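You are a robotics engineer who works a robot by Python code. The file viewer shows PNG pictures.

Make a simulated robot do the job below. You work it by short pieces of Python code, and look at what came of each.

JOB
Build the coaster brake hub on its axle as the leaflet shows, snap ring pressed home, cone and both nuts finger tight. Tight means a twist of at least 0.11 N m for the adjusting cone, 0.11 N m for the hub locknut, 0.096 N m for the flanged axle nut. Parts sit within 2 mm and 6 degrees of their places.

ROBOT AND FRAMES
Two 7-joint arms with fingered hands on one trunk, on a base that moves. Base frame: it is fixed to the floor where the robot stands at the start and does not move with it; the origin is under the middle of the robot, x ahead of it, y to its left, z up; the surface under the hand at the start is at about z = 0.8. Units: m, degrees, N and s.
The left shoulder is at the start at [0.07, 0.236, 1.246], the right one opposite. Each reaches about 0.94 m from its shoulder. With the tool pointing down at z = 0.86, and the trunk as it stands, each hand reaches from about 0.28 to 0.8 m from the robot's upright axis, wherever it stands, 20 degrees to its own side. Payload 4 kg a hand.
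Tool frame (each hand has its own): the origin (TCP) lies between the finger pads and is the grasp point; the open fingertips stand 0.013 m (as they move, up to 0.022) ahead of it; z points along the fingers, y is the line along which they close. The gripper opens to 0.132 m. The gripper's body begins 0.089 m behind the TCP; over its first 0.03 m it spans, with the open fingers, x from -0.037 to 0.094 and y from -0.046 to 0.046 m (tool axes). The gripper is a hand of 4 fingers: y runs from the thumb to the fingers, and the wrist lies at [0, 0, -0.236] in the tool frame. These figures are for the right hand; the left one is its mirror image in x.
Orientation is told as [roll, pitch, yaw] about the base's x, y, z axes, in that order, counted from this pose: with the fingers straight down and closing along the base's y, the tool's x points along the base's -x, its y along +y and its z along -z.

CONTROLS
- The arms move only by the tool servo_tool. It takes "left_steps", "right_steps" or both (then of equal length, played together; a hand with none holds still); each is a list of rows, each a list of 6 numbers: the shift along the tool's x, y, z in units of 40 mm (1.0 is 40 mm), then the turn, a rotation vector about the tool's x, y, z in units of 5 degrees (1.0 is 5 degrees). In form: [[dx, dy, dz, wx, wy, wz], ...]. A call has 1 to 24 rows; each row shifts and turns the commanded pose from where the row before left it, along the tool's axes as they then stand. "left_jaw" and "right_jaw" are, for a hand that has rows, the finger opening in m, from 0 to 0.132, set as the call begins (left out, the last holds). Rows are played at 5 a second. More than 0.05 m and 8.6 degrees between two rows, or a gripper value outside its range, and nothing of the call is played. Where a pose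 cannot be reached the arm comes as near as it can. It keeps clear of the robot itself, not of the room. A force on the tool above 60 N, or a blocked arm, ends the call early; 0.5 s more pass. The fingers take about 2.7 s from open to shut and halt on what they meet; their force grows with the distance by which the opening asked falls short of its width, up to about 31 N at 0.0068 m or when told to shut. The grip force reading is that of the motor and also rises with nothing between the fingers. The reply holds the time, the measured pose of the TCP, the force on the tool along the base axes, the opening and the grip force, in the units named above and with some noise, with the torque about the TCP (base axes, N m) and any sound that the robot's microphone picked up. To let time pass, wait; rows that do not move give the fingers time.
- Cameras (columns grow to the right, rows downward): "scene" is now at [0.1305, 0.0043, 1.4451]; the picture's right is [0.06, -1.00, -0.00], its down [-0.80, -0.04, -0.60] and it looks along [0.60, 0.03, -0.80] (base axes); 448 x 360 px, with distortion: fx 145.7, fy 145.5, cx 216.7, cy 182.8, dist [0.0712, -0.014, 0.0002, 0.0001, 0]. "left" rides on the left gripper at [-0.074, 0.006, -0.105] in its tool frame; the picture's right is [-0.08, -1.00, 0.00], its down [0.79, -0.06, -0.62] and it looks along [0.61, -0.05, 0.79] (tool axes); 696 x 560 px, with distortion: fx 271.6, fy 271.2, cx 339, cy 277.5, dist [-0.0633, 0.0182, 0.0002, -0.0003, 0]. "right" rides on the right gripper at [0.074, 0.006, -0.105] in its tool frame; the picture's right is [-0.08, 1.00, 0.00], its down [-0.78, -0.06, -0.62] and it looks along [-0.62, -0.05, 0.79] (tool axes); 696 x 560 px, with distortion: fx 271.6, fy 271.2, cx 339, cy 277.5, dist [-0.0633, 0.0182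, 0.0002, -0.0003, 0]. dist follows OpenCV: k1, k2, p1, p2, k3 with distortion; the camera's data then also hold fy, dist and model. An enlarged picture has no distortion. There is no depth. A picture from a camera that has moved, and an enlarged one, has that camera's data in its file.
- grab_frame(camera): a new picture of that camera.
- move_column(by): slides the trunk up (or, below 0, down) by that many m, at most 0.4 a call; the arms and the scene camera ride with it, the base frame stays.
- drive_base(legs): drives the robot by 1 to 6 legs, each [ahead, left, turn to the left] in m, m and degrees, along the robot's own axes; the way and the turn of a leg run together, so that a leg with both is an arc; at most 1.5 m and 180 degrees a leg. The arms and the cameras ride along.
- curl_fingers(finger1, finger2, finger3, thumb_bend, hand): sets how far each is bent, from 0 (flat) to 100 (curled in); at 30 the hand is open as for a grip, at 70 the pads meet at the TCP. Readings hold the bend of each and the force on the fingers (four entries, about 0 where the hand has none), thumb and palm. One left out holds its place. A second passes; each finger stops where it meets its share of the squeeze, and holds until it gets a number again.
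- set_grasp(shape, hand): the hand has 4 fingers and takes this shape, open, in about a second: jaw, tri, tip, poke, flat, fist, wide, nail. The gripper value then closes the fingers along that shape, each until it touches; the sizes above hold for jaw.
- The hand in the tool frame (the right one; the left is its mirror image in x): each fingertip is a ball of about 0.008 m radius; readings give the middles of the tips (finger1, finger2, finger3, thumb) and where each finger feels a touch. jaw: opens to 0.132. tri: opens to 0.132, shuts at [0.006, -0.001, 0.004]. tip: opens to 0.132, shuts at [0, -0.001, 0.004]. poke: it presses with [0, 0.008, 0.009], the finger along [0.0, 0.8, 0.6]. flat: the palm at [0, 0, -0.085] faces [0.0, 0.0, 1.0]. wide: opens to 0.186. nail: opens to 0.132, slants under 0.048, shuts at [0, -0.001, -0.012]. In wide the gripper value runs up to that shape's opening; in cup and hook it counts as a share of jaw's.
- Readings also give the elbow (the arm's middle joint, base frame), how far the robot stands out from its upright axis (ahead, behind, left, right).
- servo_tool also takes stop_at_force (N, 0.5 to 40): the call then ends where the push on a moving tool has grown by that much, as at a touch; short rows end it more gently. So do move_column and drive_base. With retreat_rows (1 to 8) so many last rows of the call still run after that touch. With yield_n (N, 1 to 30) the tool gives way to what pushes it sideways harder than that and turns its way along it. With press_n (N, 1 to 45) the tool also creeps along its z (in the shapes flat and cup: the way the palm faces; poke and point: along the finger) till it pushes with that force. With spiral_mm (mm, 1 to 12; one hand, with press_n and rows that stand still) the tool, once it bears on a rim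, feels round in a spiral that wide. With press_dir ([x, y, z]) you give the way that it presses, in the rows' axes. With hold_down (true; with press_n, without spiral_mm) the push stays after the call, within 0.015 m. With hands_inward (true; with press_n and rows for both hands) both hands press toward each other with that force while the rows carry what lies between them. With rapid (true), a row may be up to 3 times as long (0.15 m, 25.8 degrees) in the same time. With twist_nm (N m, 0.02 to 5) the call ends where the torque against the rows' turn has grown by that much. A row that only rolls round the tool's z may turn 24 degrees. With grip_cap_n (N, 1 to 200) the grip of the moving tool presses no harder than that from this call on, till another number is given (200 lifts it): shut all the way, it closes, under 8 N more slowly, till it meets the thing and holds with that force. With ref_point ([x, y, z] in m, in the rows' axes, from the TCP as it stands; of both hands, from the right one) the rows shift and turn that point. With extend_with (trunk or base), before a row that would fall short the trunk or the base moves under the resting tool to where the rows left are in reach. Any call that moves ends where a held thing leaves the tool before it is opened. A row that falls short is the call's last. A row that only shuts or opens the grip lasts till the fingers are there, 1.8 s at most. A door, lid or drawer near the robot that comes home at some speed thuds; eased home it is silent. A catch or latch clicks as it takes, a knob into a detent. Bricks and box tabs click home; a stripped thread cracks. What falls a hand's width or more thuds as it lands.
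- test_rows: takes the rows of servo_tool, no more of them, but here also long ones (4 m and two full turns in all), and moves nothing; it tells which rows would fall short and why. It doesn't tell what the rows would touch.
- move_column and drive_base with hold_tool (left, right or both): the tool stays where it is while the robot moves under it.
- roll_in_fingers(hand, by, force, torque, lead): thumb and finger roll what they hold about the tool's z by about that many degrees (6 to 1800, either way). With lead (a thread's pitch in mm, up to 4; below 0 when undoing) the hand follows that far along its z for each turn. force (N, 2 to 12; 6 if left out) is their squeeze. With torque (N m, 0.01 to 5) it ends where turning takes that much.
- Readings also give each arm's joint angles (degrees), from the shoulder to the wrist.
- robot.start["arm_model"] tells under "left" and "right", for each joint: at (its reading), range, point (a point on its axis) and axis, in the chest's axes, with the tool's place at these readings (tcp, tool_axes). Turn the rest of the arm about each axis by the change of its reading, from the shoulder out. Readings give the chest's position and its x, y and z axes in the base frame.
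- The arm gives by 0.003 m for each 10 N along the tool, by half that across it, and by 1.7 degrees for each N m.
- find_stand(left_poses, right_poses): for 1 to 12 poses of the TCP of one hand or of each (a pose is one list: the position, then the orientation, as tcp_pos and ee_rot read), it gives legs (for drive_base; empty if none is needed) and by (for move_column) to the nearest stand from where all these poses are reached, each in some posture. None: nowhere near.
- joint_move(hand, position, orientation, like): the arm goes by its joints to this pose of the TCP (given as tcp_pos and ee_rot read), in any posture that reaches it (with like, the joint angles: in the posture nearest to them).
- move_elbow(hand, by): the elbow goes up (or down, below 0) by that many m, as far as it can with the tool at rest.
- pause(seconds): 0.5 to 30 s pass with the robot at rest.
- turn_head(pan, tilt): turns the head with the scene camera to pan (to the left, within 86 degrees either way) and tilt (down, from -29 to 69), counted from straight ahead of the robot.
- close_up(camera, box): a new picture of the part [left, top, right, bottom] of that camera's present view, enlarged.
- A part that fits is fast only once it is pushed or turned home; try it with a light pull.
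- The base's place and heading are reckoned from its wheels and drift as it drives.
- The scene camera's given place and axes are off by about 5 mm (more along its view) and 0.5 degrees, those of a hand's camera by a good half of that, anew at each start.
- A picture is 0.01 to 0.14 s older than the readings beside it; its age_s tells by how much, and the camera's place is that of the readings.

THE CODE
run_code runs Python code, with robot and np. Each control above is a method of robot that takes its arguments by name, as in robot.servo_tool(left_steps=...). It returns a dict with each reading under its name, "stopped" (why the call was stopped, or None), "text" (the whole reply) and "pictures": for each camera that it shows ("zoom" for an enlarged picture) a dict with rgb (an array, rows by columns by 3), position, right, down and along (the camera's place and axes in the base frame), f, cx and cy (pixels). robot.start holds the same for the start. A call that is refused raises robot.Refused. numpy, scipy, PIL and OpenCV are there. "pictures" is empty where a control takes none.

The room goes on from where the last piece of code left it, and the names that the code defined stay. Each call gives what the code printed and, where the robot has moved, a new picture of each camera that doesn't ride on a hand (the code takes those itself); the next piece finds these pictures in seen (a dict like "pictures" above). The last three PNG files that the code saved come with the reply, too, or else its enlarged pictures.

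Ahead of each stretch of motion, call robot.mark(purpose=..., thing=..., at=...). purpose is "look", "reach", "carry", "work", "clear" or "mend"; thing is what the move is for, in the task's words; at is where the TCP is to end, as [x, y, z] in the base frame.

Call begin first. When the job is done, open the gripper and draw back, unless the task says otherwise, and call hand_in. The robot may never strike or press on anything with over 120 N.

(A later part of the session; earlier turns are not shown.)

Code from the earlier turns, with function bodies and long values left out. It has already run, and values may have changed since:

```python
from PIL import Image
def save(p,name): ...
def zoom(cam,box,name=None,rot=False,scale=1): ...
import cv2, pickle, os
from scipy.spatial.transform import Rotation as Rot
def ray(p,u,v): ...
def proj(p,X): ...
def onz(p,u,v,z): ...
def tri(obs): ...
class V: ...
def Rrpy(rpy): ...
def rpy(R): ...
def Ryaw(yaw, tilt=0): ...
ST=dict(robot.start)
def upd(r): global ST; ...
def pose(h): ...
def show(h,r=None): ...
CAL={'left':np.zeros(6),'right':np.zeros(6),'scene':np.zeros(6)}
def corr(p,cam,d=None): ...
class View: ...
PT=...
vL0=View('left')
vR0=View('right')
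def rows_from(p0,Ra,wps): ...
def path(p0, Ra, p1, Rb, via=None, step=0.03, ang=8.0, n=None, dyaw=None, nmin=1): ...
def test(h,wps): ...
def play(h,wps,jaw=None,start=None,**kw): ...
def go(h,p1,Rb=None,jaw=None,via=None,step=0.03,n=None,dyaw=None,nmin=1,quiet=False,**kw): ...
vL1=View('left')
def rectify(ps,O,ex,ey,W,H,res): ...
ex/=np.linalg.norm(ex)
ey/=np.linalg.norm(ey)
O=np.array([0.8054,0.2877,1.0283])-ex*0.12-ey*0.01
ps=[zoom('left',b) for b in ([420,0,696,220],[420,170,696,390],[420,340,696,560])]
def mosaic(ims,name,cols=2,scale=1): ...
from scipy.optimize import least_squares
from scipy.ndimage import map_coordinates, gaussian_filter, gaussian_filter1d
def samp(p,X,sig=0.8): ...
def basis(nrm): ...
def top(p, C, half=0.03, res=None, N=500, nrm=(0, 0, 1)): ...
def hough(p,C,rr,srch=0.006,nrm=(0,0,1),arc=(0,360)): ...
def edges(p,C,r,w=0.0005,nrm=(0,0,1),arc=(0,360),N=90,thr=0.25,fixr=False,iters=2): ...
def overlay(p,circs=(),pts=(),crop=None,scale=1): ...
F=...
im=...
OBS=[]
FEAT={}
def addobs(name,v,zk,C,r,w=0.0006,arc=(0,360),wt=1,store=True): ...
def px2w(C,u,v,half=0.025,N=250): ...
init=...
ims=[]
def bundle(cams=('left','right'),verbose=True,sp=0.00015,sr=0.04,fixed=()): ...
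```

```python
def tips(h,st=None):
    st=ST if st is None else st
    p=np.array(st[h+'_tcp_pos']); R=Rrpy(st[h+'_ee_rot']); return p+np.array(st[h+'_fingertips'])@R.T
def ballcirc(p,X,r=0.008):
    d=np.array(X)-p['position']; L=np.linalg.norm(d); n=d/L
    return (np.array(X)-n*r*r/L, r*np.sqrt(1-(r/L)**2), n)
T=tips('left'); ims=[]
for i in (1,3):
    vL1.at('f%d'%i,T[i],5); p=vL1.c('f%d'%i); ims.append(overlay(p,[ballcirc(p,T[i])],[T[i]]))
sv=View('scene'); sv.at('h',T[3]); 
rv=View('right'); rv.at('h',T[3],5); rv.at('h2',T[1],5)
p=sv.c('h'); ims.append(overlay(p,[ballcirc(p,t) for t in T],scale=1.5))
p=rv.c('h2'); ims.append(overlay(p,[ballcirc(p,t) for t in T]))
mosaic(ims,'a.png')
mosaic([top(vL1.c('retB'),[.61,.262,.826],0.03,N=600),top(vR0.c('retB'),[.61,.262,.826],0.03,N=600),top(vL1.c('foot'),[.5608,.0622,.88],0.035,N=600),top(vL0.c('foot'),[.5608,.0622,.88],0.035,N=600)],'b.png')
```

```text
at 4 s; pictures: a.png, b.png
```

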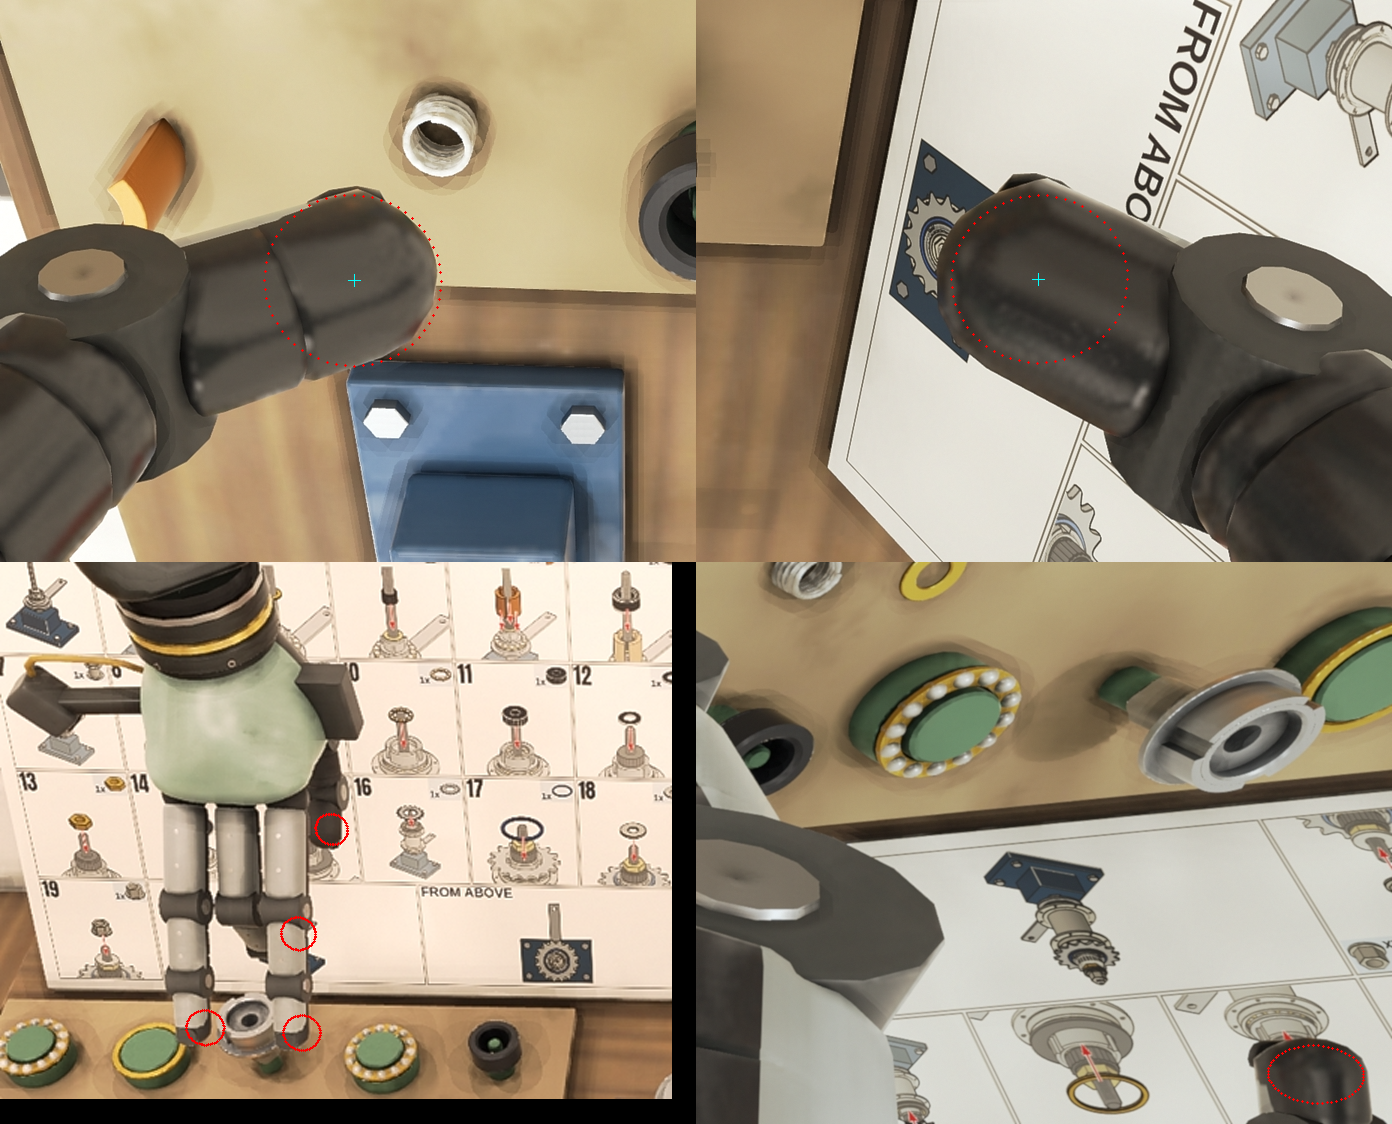

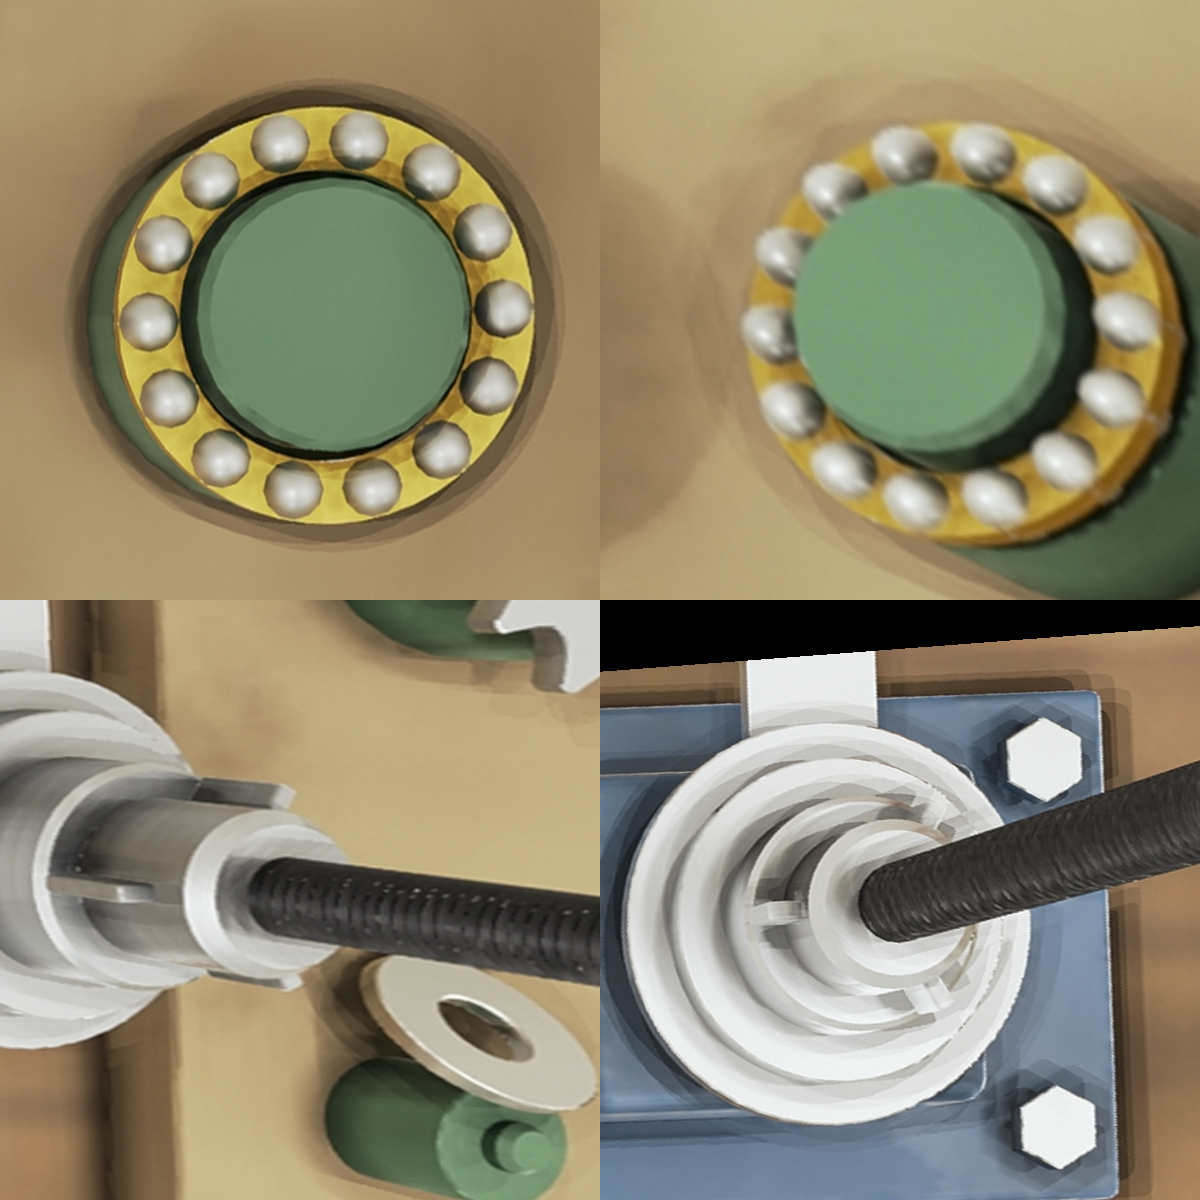

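```python
AX=np.array([0.5608,0.0622])
def side(p,ax,z0,z1,half=0.035,res=0.0001,grid=True):
    # vertical plane through the axis, facing the camera
    d=np.r_[np.array(ax)-p['position'][:2],0]; d/=np.linalg.norm(d); e=np.cross(d,[0,0,1])
    im=rectify([p],np.r_[ax,z1]-e*half,e,np.array([0,0,-1.]),2*half,z1-z0,res)
    if grid:
        for z in np.arange(np.ceil(z0*200)/200,z1,0.005):
            y=int(round((z1-z)/res)); cv2.line(im,(0,y),(25,y),(0,255,255),1); cv2.line(im,(im.shape[1]-25,y),(im.shape[1],y),(0,255,255),1); cv2.putText(im,'%.0f'%(z*1000),(27,y+4),0,0.4,(0,255,255),1)
        for x in np.arange(-np.floor(half*200)/200,half,0.005):
            u=int(round((x+half)/res)); cv2.line(im,(u,0),(u,10),(0,255,255),1); cv2.putText(im,'%.0f'%(x*1000),(u-8,22),0,0.35,(0,255,255),1)
    return im
prof=[(0.0238,0.8525),(0.019,0.858),(0.014,0.865),(0.0108,0.878),(0.0088,0.880)]
ims=[side(vL1.c('foot'),AX,0.825,0.90)]
ims+= [overlay(v.c('foot'),[(np.r_[AX,z],r_) for r_,z in prof],scale=2)[a:a+750,b:b+700] for v,a,b in ((vL1,50,400),(vL0,0,200))]
mosaic(ims,'a.png',cols=3)
```

```text
at 4 s; pictures: none, as the robot has not moved
```

View /workdir/runs/start0/a.png

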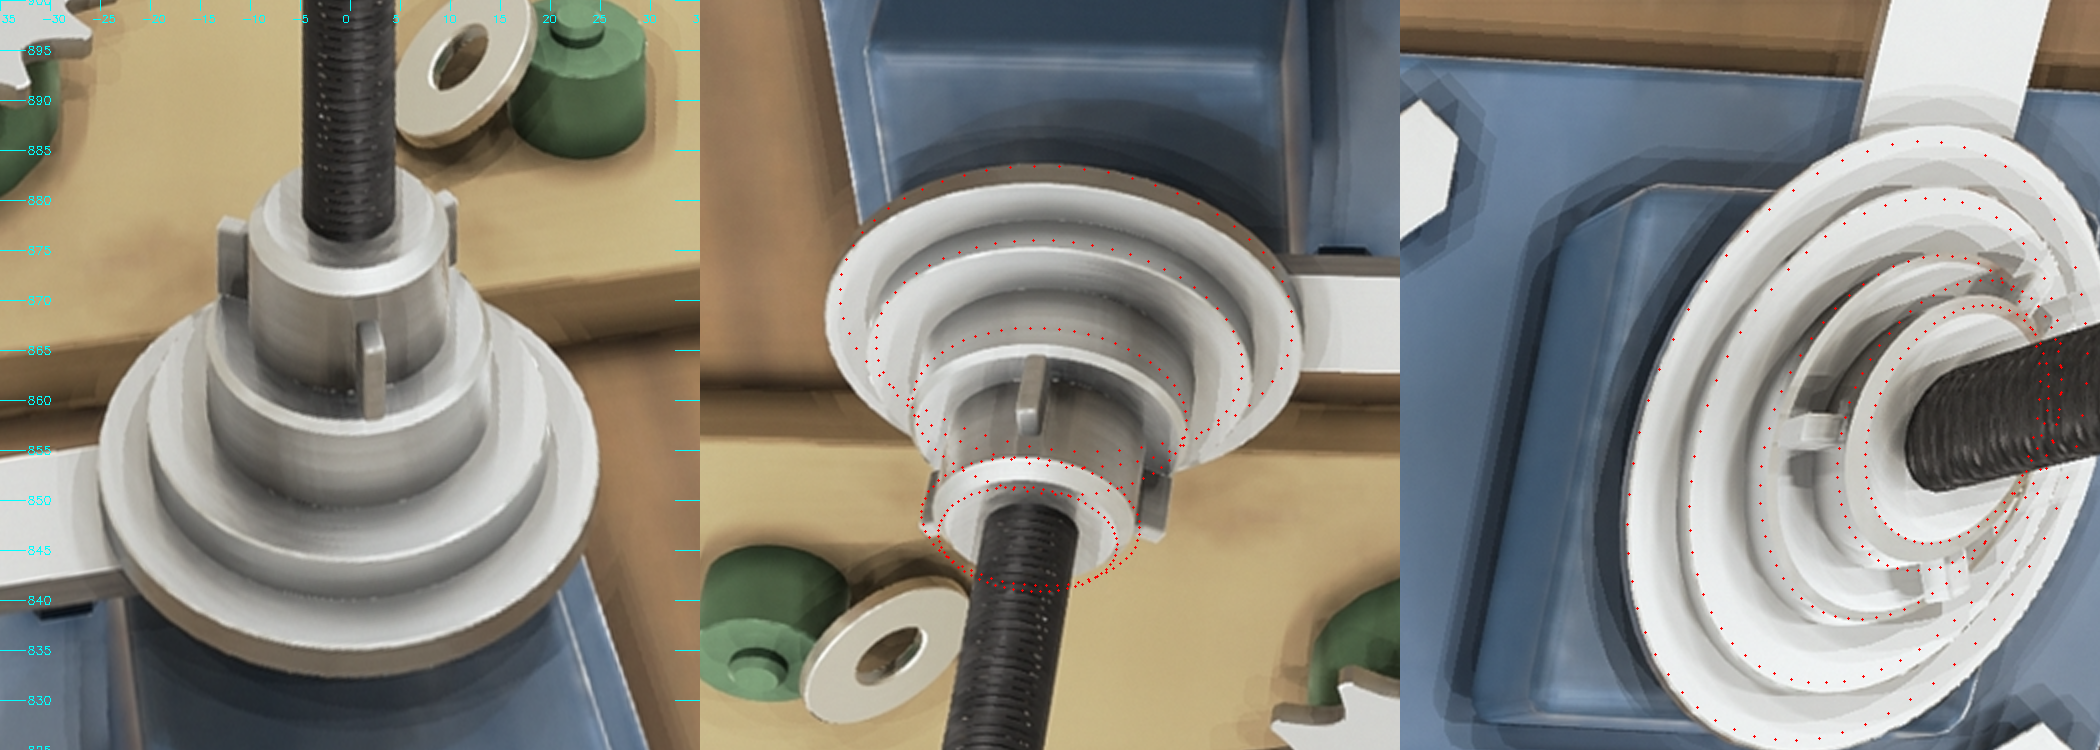

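```python
retB=np.array([0.6085,0.2587,0.8225])
for yaw in (90,75,60):
    Rg=Ryaw(yaw,-35); off=Rg@np.array([0,0,0.010])
    p,R=pose('left'); w=path(p,R,retB-off+[0,0,0.03],Rg)
    w+=[(retB-off,Rg),(retB-off+[0,0,0.1],Rg),(np.r_[AX,1.0]-off,Rg),(np.r_[AX,0.86]-off,Rg)]
    print(yaw); test('left',w)
```

```text
90
left hand would fall short: row 8, 9 (row 8: the arm would meet the robot's body; short by 0.035 m and 0.0 degrees; the last pose is in reach with the trunk moved by 0.1 m; with extend_with the robot looks for a place from which the rows are in reach)
left fingertips at the last pose, as now bent (base frame): [[0.457, 0.07, 0.892], [0.524, 0.055, 0.873], [0.457, 0.033, 0.865], [0.598, 0.054, 0.874]]
75
left hand would fall short: row 8, 9 (row 8: the arm would meet the other arm; short by 0.017 m and 0.0 degrees; the last pose is in reach with the trunk moved by 0.1 m; with extend_with the robot looks for a place from which the rows are in reach)
left fingertips at the last pose, as now bent (base frame): [[0.462, 0.097, 0.892], [0.523, 0.065, 0.873], [0.452, 0.06, 0.865], [0.594, 0.044, 0.874]]
60
left hand would fall short: row 10 (row 10: the arm would meet the other arm; short by 0.132 m and 0.0 degrees; the last pose is in reach with the trunk moved by 0.05 m; with extend_with the robot looks for a place from which the rows are in reach)
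left fingertips at the last pose, as now bent (base frame): [[0.474, 0.121, 0.892], [0.524, 0.074, 0.873], [0.455, 0.088, 0.866], [0.588, 0.036, 0.875]]
at 4 s; pictures: scene
```

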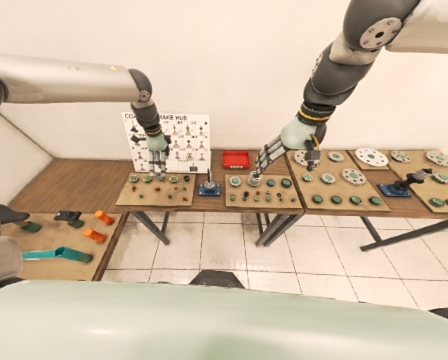

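```python
for yaw,y2 in ((90,0),(80,0),(80,-20)):
    Rg=Ryaw(yaw,-35); off=Rg@np.array([0,0,0.010]); R2=Ryaw(y2,-35); off2=R2@np.array([0,0,0.010])
    p,R=pose('left'); w=path(p,R,retB-off+[0,0,0.03],Rg)
    w+=[(retB-off,Rg),(retB-off+[0,0,0.1],Rg),(np.r_[AX,1.0]-off2,R2),(np.r_[AX,0.86]-off2,R2)]
    print(yaw); test('left',w)
```

```text
90
every row is in reach
left fingertips at the last pose, as now bent (base frame): [[0.566, 0.167, 0.892], [0.551, 0.1, 0.873], [0.529, 0.167, 0.866], [0.55, 0.026, 0.874]]
80
every row is in reach
left fingertips at the last pose, as now bent (base frame): [[0.566, 0.166, 0.892], [0.551, 0.1, 0.873], [0.529, 0.167, 0.866], [0.55, 0.026, 0.874]]
80
every row is in reach
left fingertips at the last pose, as now bent (base frame): [[0.601, 0.158, 0.892], [0.564, 0.1, 0.873], [0.566, 0.171, 0.866], [0.537, 0.031, 0.874]]
at 4 s; pictures: scene
```

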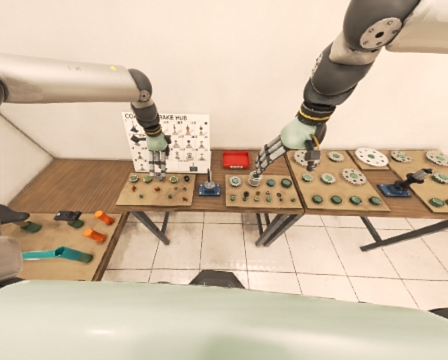

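```python
Rg=Ryaw(90,-35); off=Rg@np.array([0,0,0.010])
robot.mark(purpose='reach',thing='large ball retainer',at=list(map(float,retB-off)))
upd(robot.set_grasp(shape='tip',hand='left')); show('left')
r=go('left',retB-off+[0,0,0.035],Rg,jaw=0.056,nmin=8)
vL2=View('left'); save(vL2.full,'a.png'); print(tips('left'))
```

```text
t 5.3 stop None | pos [0.6072, 0.2644, 0.9598] rot [-0.1, 0.1, 90.1] F [-0.4, 0.1, -0.4] M [0.01, 0.03, -0.04] open 0.1283 grip 0.1
   tips [[-0.0225, 0.1029, -0.012], [-0.0002, 0.0742, 0.0057], [0.0231, 0.1036, -0.0119], [0.0006, -0.0734, 0.0047]] ff [0.0, 0.0, 0.0, 0.0, 0.0, 0.1] q [114.1, 32.3, -126.9, 84.1, -68.3, 22.3, -40.3]
t 7.5 stop None | pos [0.6089, 0.2525, 0.8677] rot [0.2, -35.2, 89.7] F [-0.9, 0.1, -0.2] M [0.0, -0.04, 0.0] open 0.0537 grip 0.1
   tips [[-0.0234, 0.1024, -0.0118], [-0.0004, 0.0346, 0.0053], [0.0221, 0.1026, -0.0129], [0.0006, -0.0369, 0.0034]] ff [0.0, 0.0, 0.0, 0.1, 0.0, 0.1] q [99.2, 1.6, -138.5, 66.0, -80.9, 11.2, -30.6]
   >> left joints allow a turn about the tool's z of: [140.0, -200.0]
   err mm [ 0.4    -0.4642  2.0085] deg [ 0.2004  0.1631 -0.185 ]
[[0.5066 0.2651 0.8911]
 [0.5743 0.256  0.8637]
 [0.5062 0.2273 0.8658]
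 [0.6458 0.2539 0.8645]]
at 8 s; pictures: scene, a.png
```

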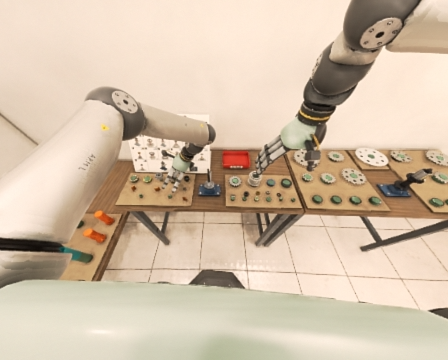

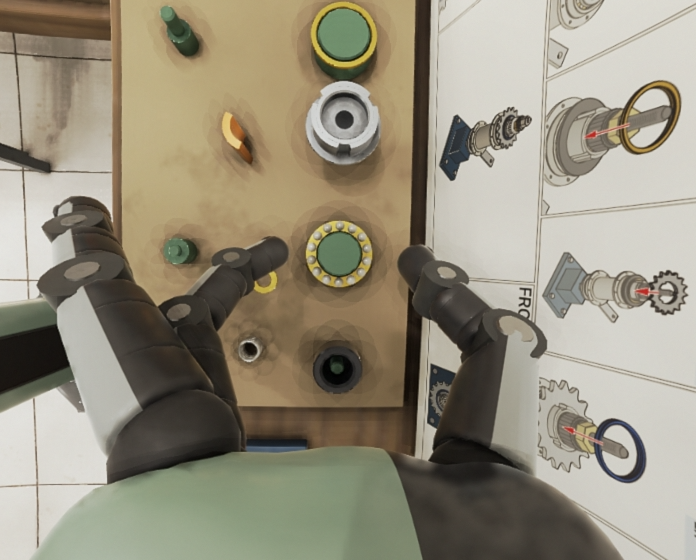

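```python
for k in ['bwash','spring','st2','st1','shoe2','retB','driver','clutch','spacer']: vL2.at(k,PT[k],5 if k in('retB','driver') else 6)
ims=[]
G={'retB':[.6085,.2587,.824],'driver':[.606,.329,.858],'clutch':[.607,.188,.843],'spring':[.552,.191,.82],'st2':[.503,.255,.826]}
for k,C in G.items():
    for v in (vL1,vL2):
        im=top(v.c(k),C,0.025,N=333); cv2.putText(im,f'{k} v{v.id}',(3,14),0,0.5,(255,255,255),1); cv2.drawMarker(im,(166,166),(0,255,255),0,8,1); ims.append(im)
ims.append(top(vL2.c('bwash'),FEAT['bwash'][:3],0.025,N=333)); ims.append(top(vL2.c('spacer'),[.604,.401,.823],0.025,N=333))
mosaic(ims,'a.png',cols=4)
```

```text
at 8 s; pictures: a.png
```

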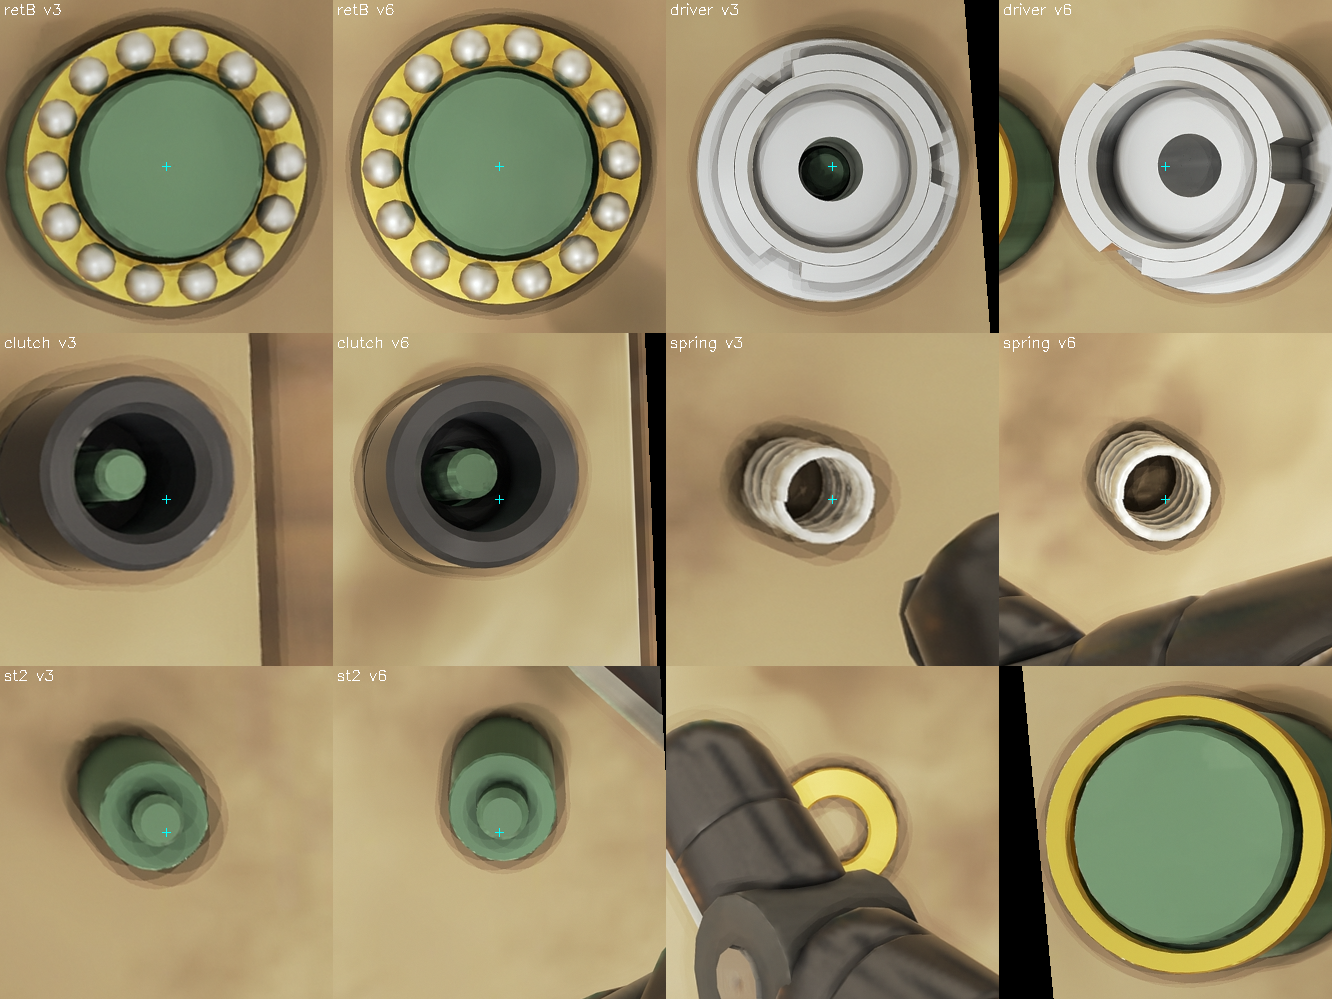

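```python
w3=lambda k,u,v: px2w(G[k],u,v,0.025,333)
addobs('retB',vL1,'retB',w3('retB',166.5,166.5),.0209,w=0.0004,arc=(150,390))
addobs('retB',vL2,'retB',w3('retB',167,165),.0209,w=0.0004)
addobs('drv15',vL1,'driver',w3('driver',165,168),.0147,w=0.0004)
addobs('drv15',vL2,'driver',w3('driver',174,165),.0147,w=0.0004)
addobs('clutch',vL1,'clutch',w3('clutch',137,140),.0146,w=0.0004,arc=(190,350))
addobs('clutch',vL2,'clutch',w3('clutch',150,139),.0145,w=0.0004,arc=(190,350))
addobs('st2',vL1,'st2',w3('st2',153,149),.0081,w=0.0004,arc=(120,300))
addobs('st2',vL2,'st2',w3('st2',169.5,141),.008,w=0.0004,arc=(100,260))
addobs('bwash',vL2,'bwash',FEAT['bwash'][:3],.0092,w=0.001,arc=(-120,20))
bundle()
print(tips('left'))
```

```text
retB 3 [0.6086 0.2588 0.824 ] 21.03 60 / 60 0.028
retB 6 [0.6089 0.2585 0.824 ] 21.01 90 / 90 0.023
drv15 3 [0.6057 0.3291 0.858 ] 14.69 83 / 90 0.108
drv15 6 [0.6064 0.328  0.858 ] 14.72 90 / 90 0.134
clutch 3 [0.611  0.1927 0.843 ] 14.74 33 / 40 0.055
clutch 6 [0.6112 0.1906 0.843 ] 14.47 40 / 40 0.02
st2 3 [0.5055 0.257  0.826 ] 8.04 38 / 45 0.052
st2 6 [0.5069 0.2546 0.826 ] 8.03 32 / 40 0.036
bwash 6 [0.5588 0.2383 0.8095] 9.27 27 / 35 0.041
left [-1.11 -1.26  0.2  -5.33 -2.29 -1.07] sd [0.36 0.56 0.6  0.93 1.66 1.93]
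right [-0.39  1.31  1.69 -0.16  0.34  2.57] sd [1.63 1.65 1.4  3.33 2.41 2.15]
bwash [558.46 238.8  808.76   9.22] sd [0.34 0.51 0.63 0.04]
clutch [611.28 188.71 836.13  15.07] sd [0.48 0.78 0.95 0.12]
drv15 [605.86 329.05 856.4   14.77] sd [0.37 0.35 0.4  0.06]
fnut [ 558.2  -237.18  818.67    4.86] sd [1.29 1.71 1.12 0.04]
kwash [ 549.66 -291.04  809.02   11.12] sd [1.42 1.92 1.23 0.08]
lnut [ 552.81 -186.95  813.74    4.85] sd [1.18 1.54 1.05 0.04]
retB [608.57 259.1  823.82  20.95] sd [0.4  0.5  0.57 0.1 ]
sret [ 515.16 -175.25  824.15    6.16] sd [1.15 1.49 1.05 0.05]
st2 [503.35 255.18 819.67   8.24] sd [0.37 0.41 0.56 0.07]
tip [560.97  62.32 969.07   3.5 ] sd [0.62 0.58 0.72 0.03]
[('bwash', 0, 0.38), ('bwash', 3, 0.41), ('bwash', 1, 0.52), ('tip', 0, 0.25), ('tip', 3, 0.2), ('kwash', 3, 0.43), ('kwash', 1, 0.29), ('lnut', 0, 0.22), ('lnut', 3, 0.28), ('lnut', 1, 0.17), ('fnut', 0, 0.22), ('fnut', 3, 0.27), ('fnut', 1, 0.26), ('sret', 0, 0.28), ('sret', 1, 0.28), ('retB', 3, 0.24), ('retB', 6, 0.27), ('drv15', 3, 0.86), ('drv15', 6, 1.18), ('clutch', 3, 0.31), ('clutch', 6, 0.22), ('st2', 3, 0.39), ('st2', 6, 0.41), ('bwash', 6, 0.47)]
{0: array([ 0.1, -0.1, -0. , -0. , -0.2,  0.3]), 1: array([ 0. , -0. , -0. ,  0.1,  0. , -0.1]), 3: array([ 1.3, -0. ,  0.2, -0.2, -0. , -1.1]), 6: array([-1.5,  0.1, -0.2, -0.2, -0.3,  0.6])}
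cost 37.95684297134038
[[0.5066 0.2651 0.8911]
 [0.5743 0.256  0.8637]
 [0.5062 0.2273 0.8658]
 [0.6458 0.2539 0.8645]]
at 8 s; pictures: none, as the robot has not moved
```

```python
def pinch(h):
    T=np.array(ST[h+'_fingertips']); return (T[1]+T[3])/2+[0,0.0005,0]
def pinchw(h):
    p,R=pose(h); return p+R@pinch(h)
retB=np.array([0.6086,0.2590,0.8225])
r=go('left',retB-Rg@np.array([0,-0.0006,0.0045]),Rg,nmin=4,stop_at_force=6)
print(tips('left'),pinchw('left'))
v=View('left'); v.at('r',retB,3); save(v.z['r'],'a.png')
```

```text
t 10.4 stop None | pos [0.6067, 0.2584, 0.8247] rot [-0.2, -35.2, 90.0] F [-0.9, 0.2, 0.1] M [-0.01, 0.03, 0.02] open 0.0548 grip 0.0
   tips [[-0.0227, 0.1034, -0.013], [-0.0002, 0.0358, 0.0043], [0.0226, 0.1034, -0.0125], [0.0006, -0.0369, 0.0034]] ff [0.0, 0.0, 0.1, 0.1, 0.0, 0.0] q [94.2, 1.0, -139.9, 62.5, -78.1, 8.9, -30.0]
   >> left joints allow a turn about the tool's z of: [140.0, -200.0]
   err mm [-1.3     1.9811 -1.4862] deg [ 0.2    -0.1636 -0.115 ]
[[0.5033 0.2697 0.8481]
 [0.5709 0.2611 0.8212]
 [0.5033 0.2329 0.8216]
 [0.6436 0.2598 0.8217]] [0.6068 0.2605 0.8214]
at 10 s; pictures: scene, a.png
```

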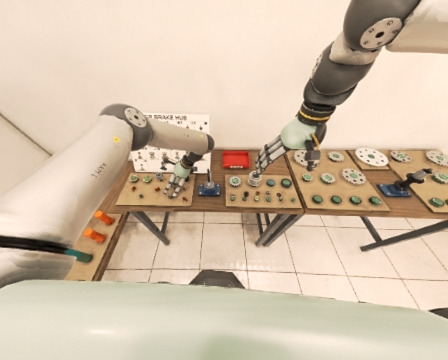

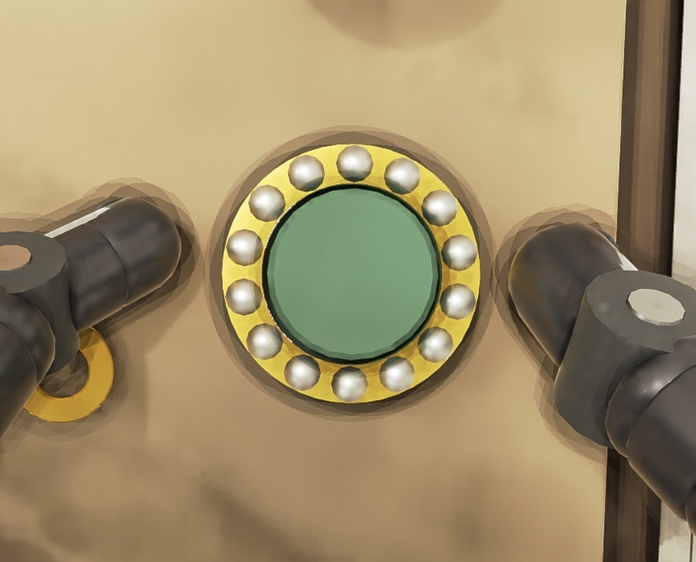

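```python
def nudge(h,d,n=1,hold=0,**kw):
    p,R=pose(h); rows=[[float(x) for x in np.r_[R.T@np.array(d)/0.04/n,0,0,0]]]*n+[[0.]*6]*hold
    return upd(robot.servo_tool(**{h+'_steps':rows},**kw))
p0=pose('left')[0]; d=retB-pinchw('left'); print(d)
r=nudge('left',d,hold=1); show('left'); print(pose('left')[0]-p0, pinchw('left')-retB)
```

```text
[ 0.0018 -0.0015  0.0011]
t 11.0 stop None | pos [0.6097, 0.2565, 0.826] rot [-0.2, -35.2, 90.0] F [0.5, 0.1, 0.2] M [-0.01, -0.01, -0.02] open 0.0548 grip 0.1
   tips [[-0.0227, 0.1034, -0.013], [-0.0002, 0.0358, 0.0043], [0.0226, 0.1034, -0.0125], [0.0006, -0.0369, 0.0034]] ff [0.1, 0.0, 0.0, 0.0, 0.0, 0.1] q [94.1, 0.6, -140.0, 61.6, -78.2, 9.3, -30.5]
   >> left joints allow a turn about the tool's z of: [140.0, -200.0]
[ 0.003  -0.0019  0.0013] [ 0.0012 -0.0004  0.0002]
at 11 s; pictures: scene
```

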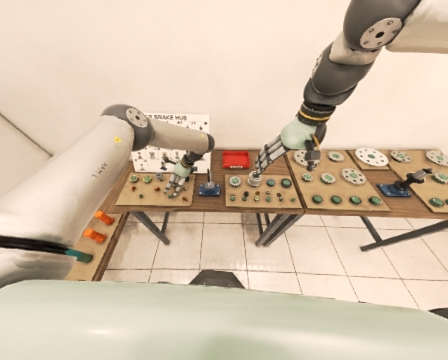

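```python
def grip(h,jaw=0.0,cap=6,n=1,**kw):
    r=upd(robot.servo_tool(**{h+'_steps':[[0.]*6]*n,h+'_jaw':float(jaw)},grip_cap_n=cap,**kw)); show(h); return r
r=grip('left',0,6)
print(tips('left'),pinchw('left')-retB)
v=View('left'); v.at('r',retB,3); save(v.z['r'],'a.png')
e=edges(v.c('r'),[.6086,.259,.8238],0.021,w=0.001); print(e['C'],e['r'],e['rms'])
```

```text
t 12.7 stop None | pos [0.6089, 0.2562, 0.8259] rot [-0.1, -35.2, 90.0] F [-2.5, -1.0, 0.8] M [-0.04, 0.09, -0.01] open 0.0363 grip 5.5
   tips [[-0.0229, 0.0934, -0.0044], [-0.0004, 0.0252, 0.0052], [0.0226, 0.0923, -0.0037], [-0.0004, -0.0259, 0.003]] ff [0.0, 4.8, 1.0, 0.1, 3.7, 0.1] q [94.1, 0.6, -140.0, 61.6, -78.2, 9.3, -30.5]
   >> left_touch: [-, [0.0005, 0.0214, 0.0061], [0.0277, 0.093, 0.0012], [0.0, -0.0192, 0.0036]]
   >> left joints allow a turn about the tool's z of: [140.0, -200.0]
[[0.5155 0.2725 0.8426]
 [0.5837 0.2595 0.8218]
 [0.5166 0.2357 0.8158]
 [0.6348 0.2582 0.8237]] [ 0.0002 -0.0001  0.0003]
[0.6079 0.2596 0.8238] 0.02121626646909718 0.07954638296065855
at 13 s; pictures: scene, a.png
```

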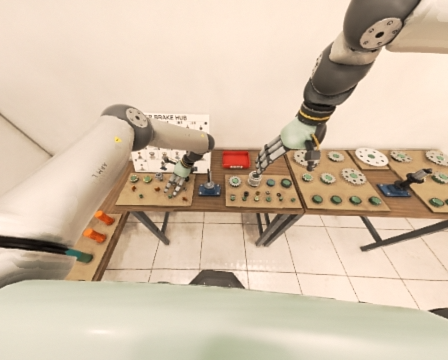

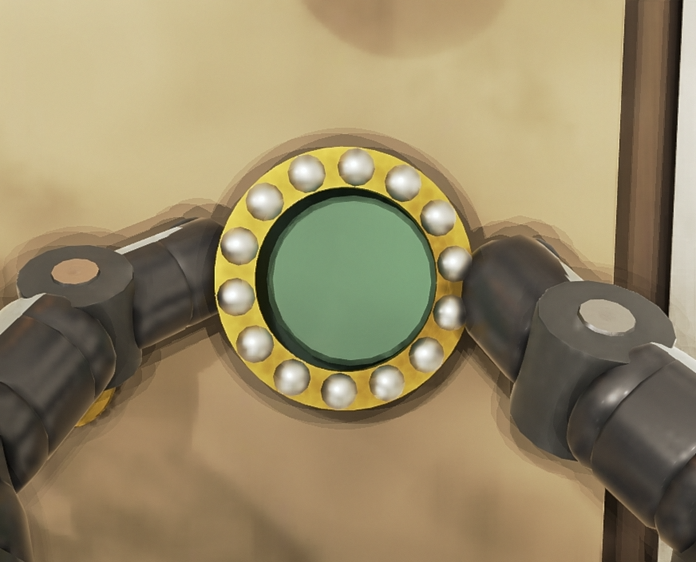

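```python
vG=View('left'); vG.at('r',retB,4.5); T=tips('left')
vG.at('f',T[1],6); vG.at('t',T[3],6)
rv=View('right'); rv.at('r',retB,6); sv=View('scene'); sv.at('r',retB,6)
mosaic([overlay(vG.c('f'),[ballcirc(vG.c('f'),T[1])]),overlay(vG.c('t'),[ballcirc(vG.c('t'),T[3],0.009)]),rv.z['r'],overlay(sv.c('r'),scale=1.5)],'a.png')
def circ3d(p,C,r,nrm=(0,0,1),w=0.0008,arc=(0,360),free='all',iters=3,verbose=True):
    # 3D pose of a circle of known radius
    C=np.array(C,float); n=np.array(nrm,float)
    for it in range(iters):
        e=edges(p,C,r,w=w,nrm=n,arc=arc,iters=1,N=120); uv=e['uv']
        D=np.array([ray(p,u,v_)[1] for u,v_ in uv]); o=p['position']; a,b,n0=basis(n)
        def f(x):
            nn=n0+(x[3]*a+x[4]*b)*0.02; nn/=np.linalg.norm(nn); c=C+x[:3]/1000
            X=o+D*(((c-o)@nn)/(D@nn))[:,None]
            return np.r_[(np.linalg.norm(X-c,axis=1)-r)*1000, x[3:]*(0.01 if free=='all' else 100)]
        s=least_squares(f,np.zeros(5),loss='cauchy',f_scale=0.05); x=s.x
        n=n0+(x[3]*a+x[4]*b)*0.02; n/=np.linalg.norm(n); C=C+x[:3]/1000; w=max(w*0.6,0.0003)
    rms=float(np.sqrt(np.median(s.fun[:-2]**2)))
    if verbose: print('C',C,'n',n,'tilt',round(np.degrees(np.arccos(abs(n[2]))),1),'med',round(rms,3),len(uv))
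    return C,n
C,n=circ3d(vG.c('r'),[.6079,.2596,.825],0.021)
```

```text
C [0.6082 0.2596 0.8257] n [ 0.1175 -0.0119  0.993 ] tilt 6.8 med 0.014 108
at 13 s; pictures: a.png
```

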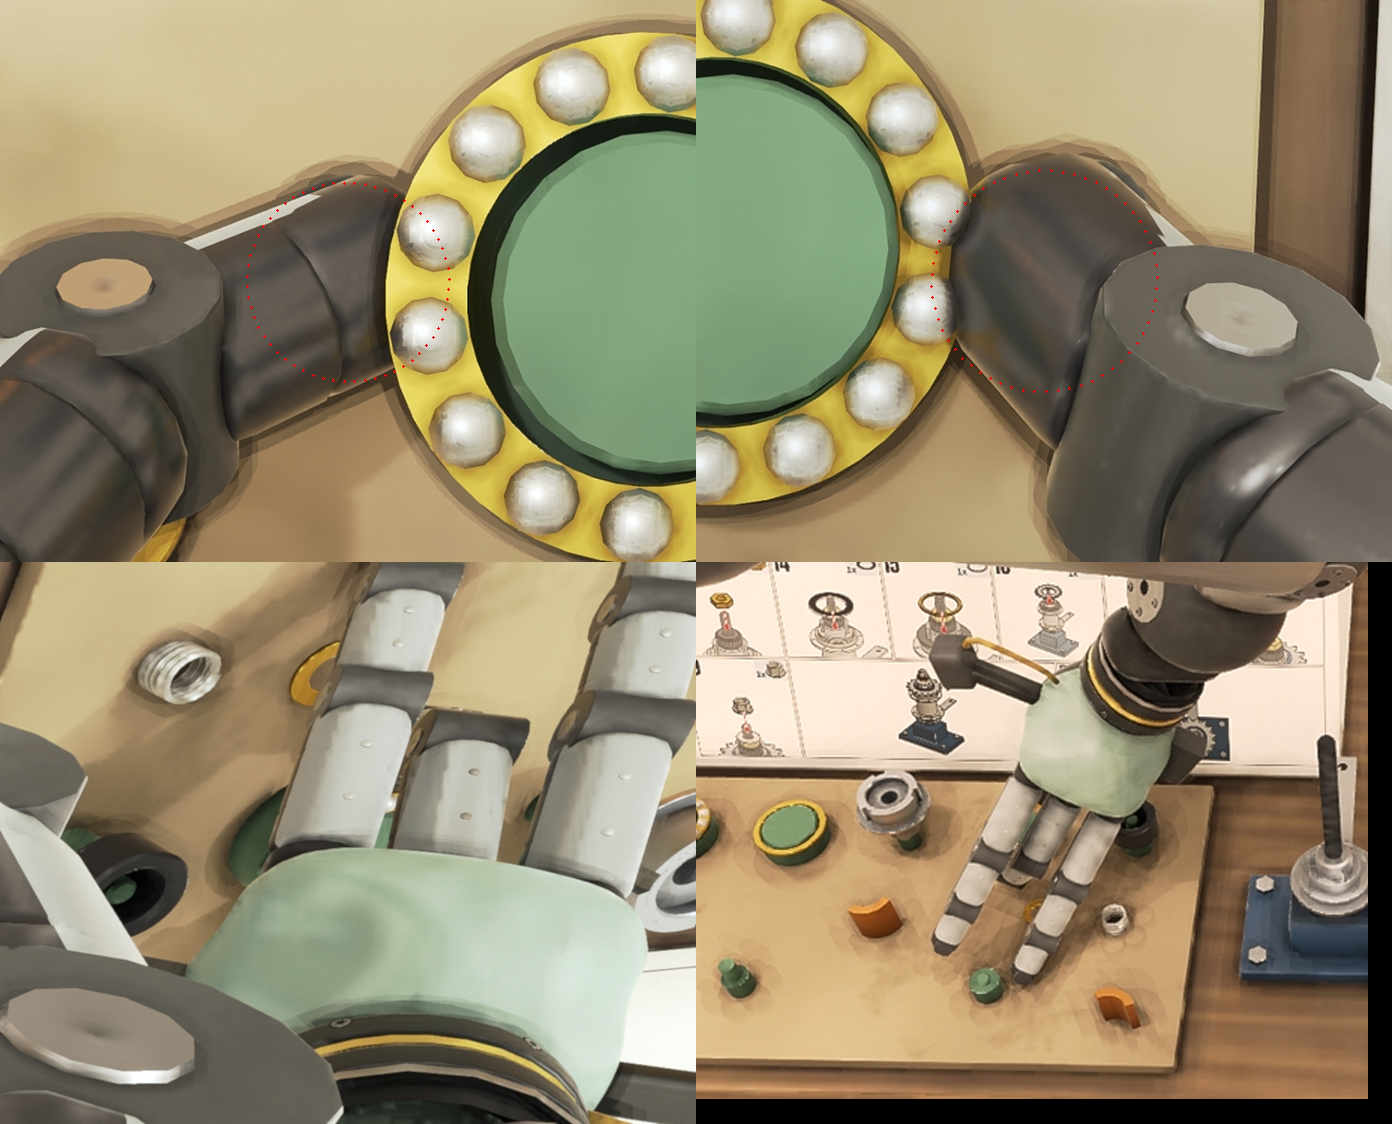

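```python
robot.mark(purpose='mend',thing='large ball retainer',at=[0.6089,0.256,0.828])
r=grip('left',0.049,3)
v=View('left'); v.at('r',retB,4.5); C,n=circ3d(v.c('r'),[.6086,.259,.8238],0.021,w=0.0012)
print(tips('left'))
# level the two tips: turn about the horizontal axis across the pinch
Rg2=Rot.from_euler('y',1.6,degrees=True).as_matrix()@Ryaw(90,-35)
tgt=np.array([C[0],C[1],0.8245])
r=go('left',tgt-Rg2@pinch('left'),Rg2,n=2)
print(tips('left'),pinchw('left')-tgt)
v=View('left'); v.at('r',retB,3); T=tips('left'); p=v.c('r'); mosaic([overlay(p,[ballcirc(p,T[1]),ballcirc(p,T[3],0.009)],[T[1],T[3]])],'a.png',cols=1)
```

```text
t 14.2 stop None | pos [0.6088, 0.257, 0.8257] rot [-0.2, -35.2, 90.0] F [0.0, -0.1, 0.5] M [-0.03, -0.04, 0.01] open 0.0491 grip 0.1
   tips [[-0.0234, 0.1019, -0.0108], [-0.001, 0.0319, 0.0053], [0.0226, 0.1017, -0.0114], [0.0, -0.0329, 0.0031]] ff [0.0, 0.0, 0.0, 0.0, 0.0, 0.0] q [94.1, 0.6, -140.0, 61.6, -78.2, 9.3, -30.5]
   >> left joints allow a turn about the tool's z of: [140.0, -200.0]
C [0.6085 0.2596 0.8225] n [0.0046 0.006  1.    ] tilt 0.4 med 0.015 120
[[0.5069 0.2701 0.8477]
 [0.5769 0.2609 0.8219]
 [0.5071 0.2322 0.8217]
 [0.6417 0.2587 0.8233]]
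t 15.0 stop None | pos [0.609, 0.2569, 0.8292] rot [2.2, -34.8, 88.7] F [0.7, 0.2, 0.3] M [-0.03, -0.01, 0.0] open 0.0491 grip 0.1
   tips [[-0.0228, 0.1027, -0.012], [-0.001, 0.0319, 0.0053], [0.0226, 0.1017, -0.0114], [0.0, -0.0329, 0.0031]] ff [0.0, 0.0, 0.1, 0.1, 0.0, 0.0] q [93.9, 0.0, -140.3, 59.4, -78.9, 11.6, -33.3]
   >> left joints allow a turn about the tool's z of: [140.0, -210.0]
   err mm [0.3934 0.0782 1.5476] deg [-0.18    0.2065 -0.0387]
[[0.5071 0.2688 0.8553]
 [0.577  0.2608 0.8264]
 [0.5072 0.2319 0.8289]
 [0.6418 0.2586 0.8256]] [0.0004 0.0001 0.0015]
at 15 s; pictures: scene, a.png
```

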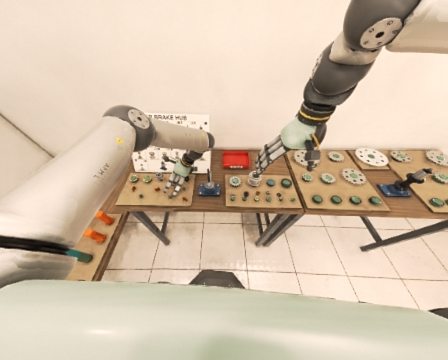

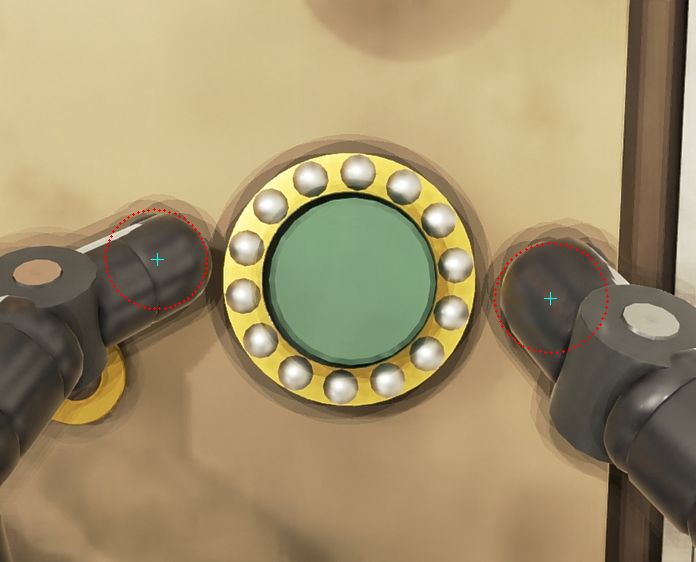

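```python
r=nudge('left',[-0.0004,0,-0.0012],n=1,hold=3,left_jaw=0.036,grip_cap_n=3); show('left')
print(tips('left'))
v=View('left'); v.at('r',retB,3); T=tips('left'); p=v.c('r'); mosaic([overlay(p,[ballcirc(p,T[1]),ballcirc(p,T[3],0.009)],[T[1],T[3]])],'a.png',cols=1,scale=1.5)
C,n=circ3d(v.c('r'),[.6086,.259,.8238],0.0209,w=0.0012)
```

```text
t 16.3 stop None | pos [0.608, 0.2574, 0.8268] rot [2.2, -34.8, 88.7] F [0.6, -0.7, 0.4] M [0.01, 0.0, 0.0] open 0.0395 grip 3.5
   tips [[-0.0228, 0.0923, -0.0037], [0.0001, 0.0263, 0.0054], [0.0224, 0.0948, -0.0058], [0.0001, -0.0296, 0.0036]] ff [0.0, 2.4, 0.0, 0.1, 2.3, 0.0] q [93.8, 0.1, -140.3, 59.6, -78.8, 11.4, -33.1]
   >> left_touch: [-, [0.0, 0.0203, 0.0053], -, [-0.0005, -0.0213, 0.0049]]
   >> left joints allow a turn about the tool's z of: [140.0, -210.0]
[[0.5163 0.2741 0.8458]
 [0.5816 0.2604 0.8231]
 [0.513  0.2358 0.8218]
 [0.6375 0.2594 0.8229]]
C [0.609  0.2605 0.8252] n [-0.0129  0.0225  0.9997] tilt 1.5 med 0.019 105
at 16 s; pictures: scene, a.png
```

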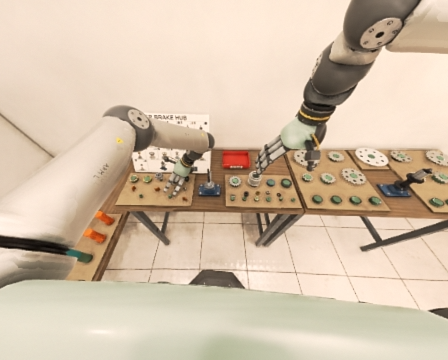

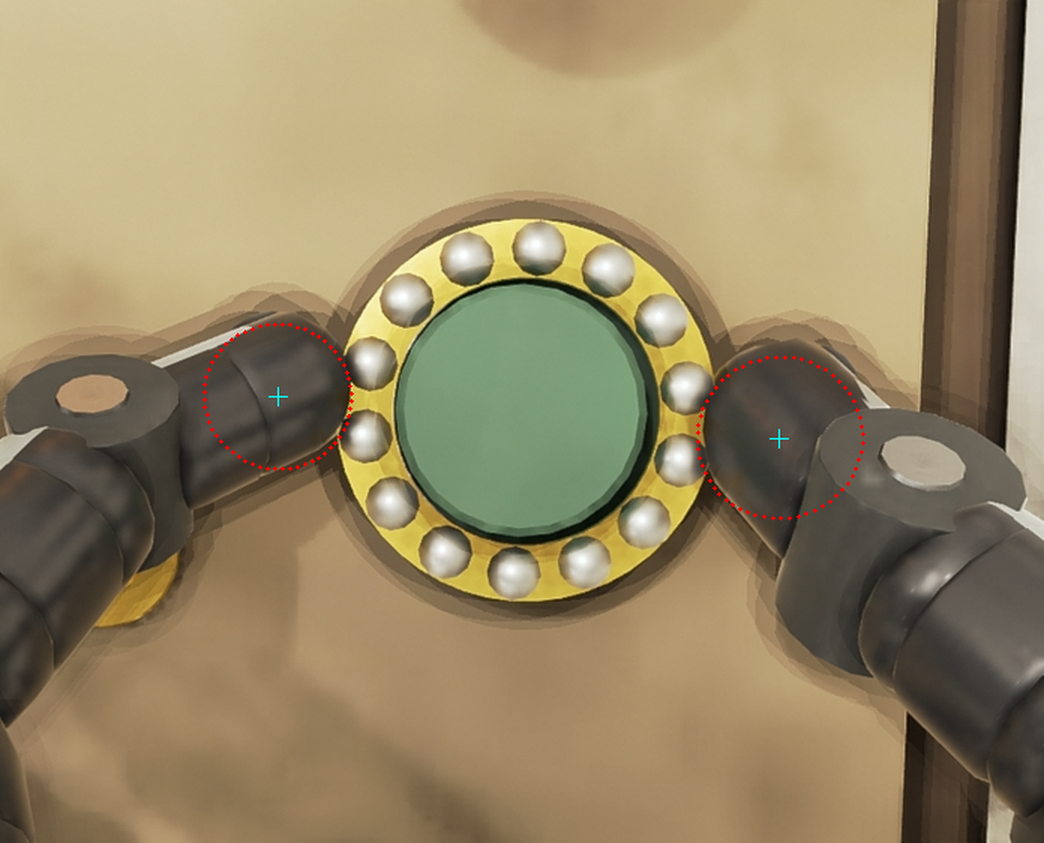

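```python
robot.mark(purpose='carry',thing='large ball retainer',at=[0.561,0.062,0.867])
def inhand(h,C,n):
    p,R=pose(h); return R.T@(np.array(C)-p),R.T@np.array(n)
def world(h,c,n=None):
    p,R=pose(h); return p+R@c if n is None else (p+R@c,R@n)
c,nn=inhand('left',C,n); print(c,nn)
p,R=pose('left')
r=play('left',[(p+[0,0,z],R) for z in (0.003,0.008,0.016,0.028,0.04)]); show('left')
v=View('left'); C,n=world('left',c,nn); v.at('r',C,4); save(v.z['r'],'a.png')
C,n=circ3d(v.c('r'),C,0.0209,n,w=0.0012); c,nn=inhand('left',C,n); print(c,nn)
```

```text
[-0.0017 -0.001   0.0031] [-0.5888  0.0444 -0.8071]
t 17.8 stop None | pos [0.6077, 0.2556, 0.8676] rot [2.1, -34.8, 88.7] F [-0.2, -0.1, -0.5] M [-0.01, 0.01, 0.0] open 0.0392 grip 2.8
   tips [[-0.0233, 0.0912, -0.0026], [0.0001, 0.0263, 0.0054], [0.0231, 0.0943, -0.0048], [0.0001, -0.0296, 0.0036]] ff [0.0, 2.4, 0.0, 0.1, 2.4, 0.1] q [99.5, 0.9, -140.7, 65.2, -79.5, 14.1, -31.9]
   >> left_touch: [-, [-0.0001, 0.0197, 0.005], -, [-0.0007, -0.0207, 0.0046]]
   >> left joints allow a turn about the tool's z of: [140.0, -200.0]
C [0.6086 0.26   0.8641] n [-0.0352  0.0912  0.9952] tilt 5.6 med 0.072 100
[-0.0017 -0.001   0.0054] [-0.6422  0.0653 -0.7638]
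at 18 s; pictures: scene, a.png
```

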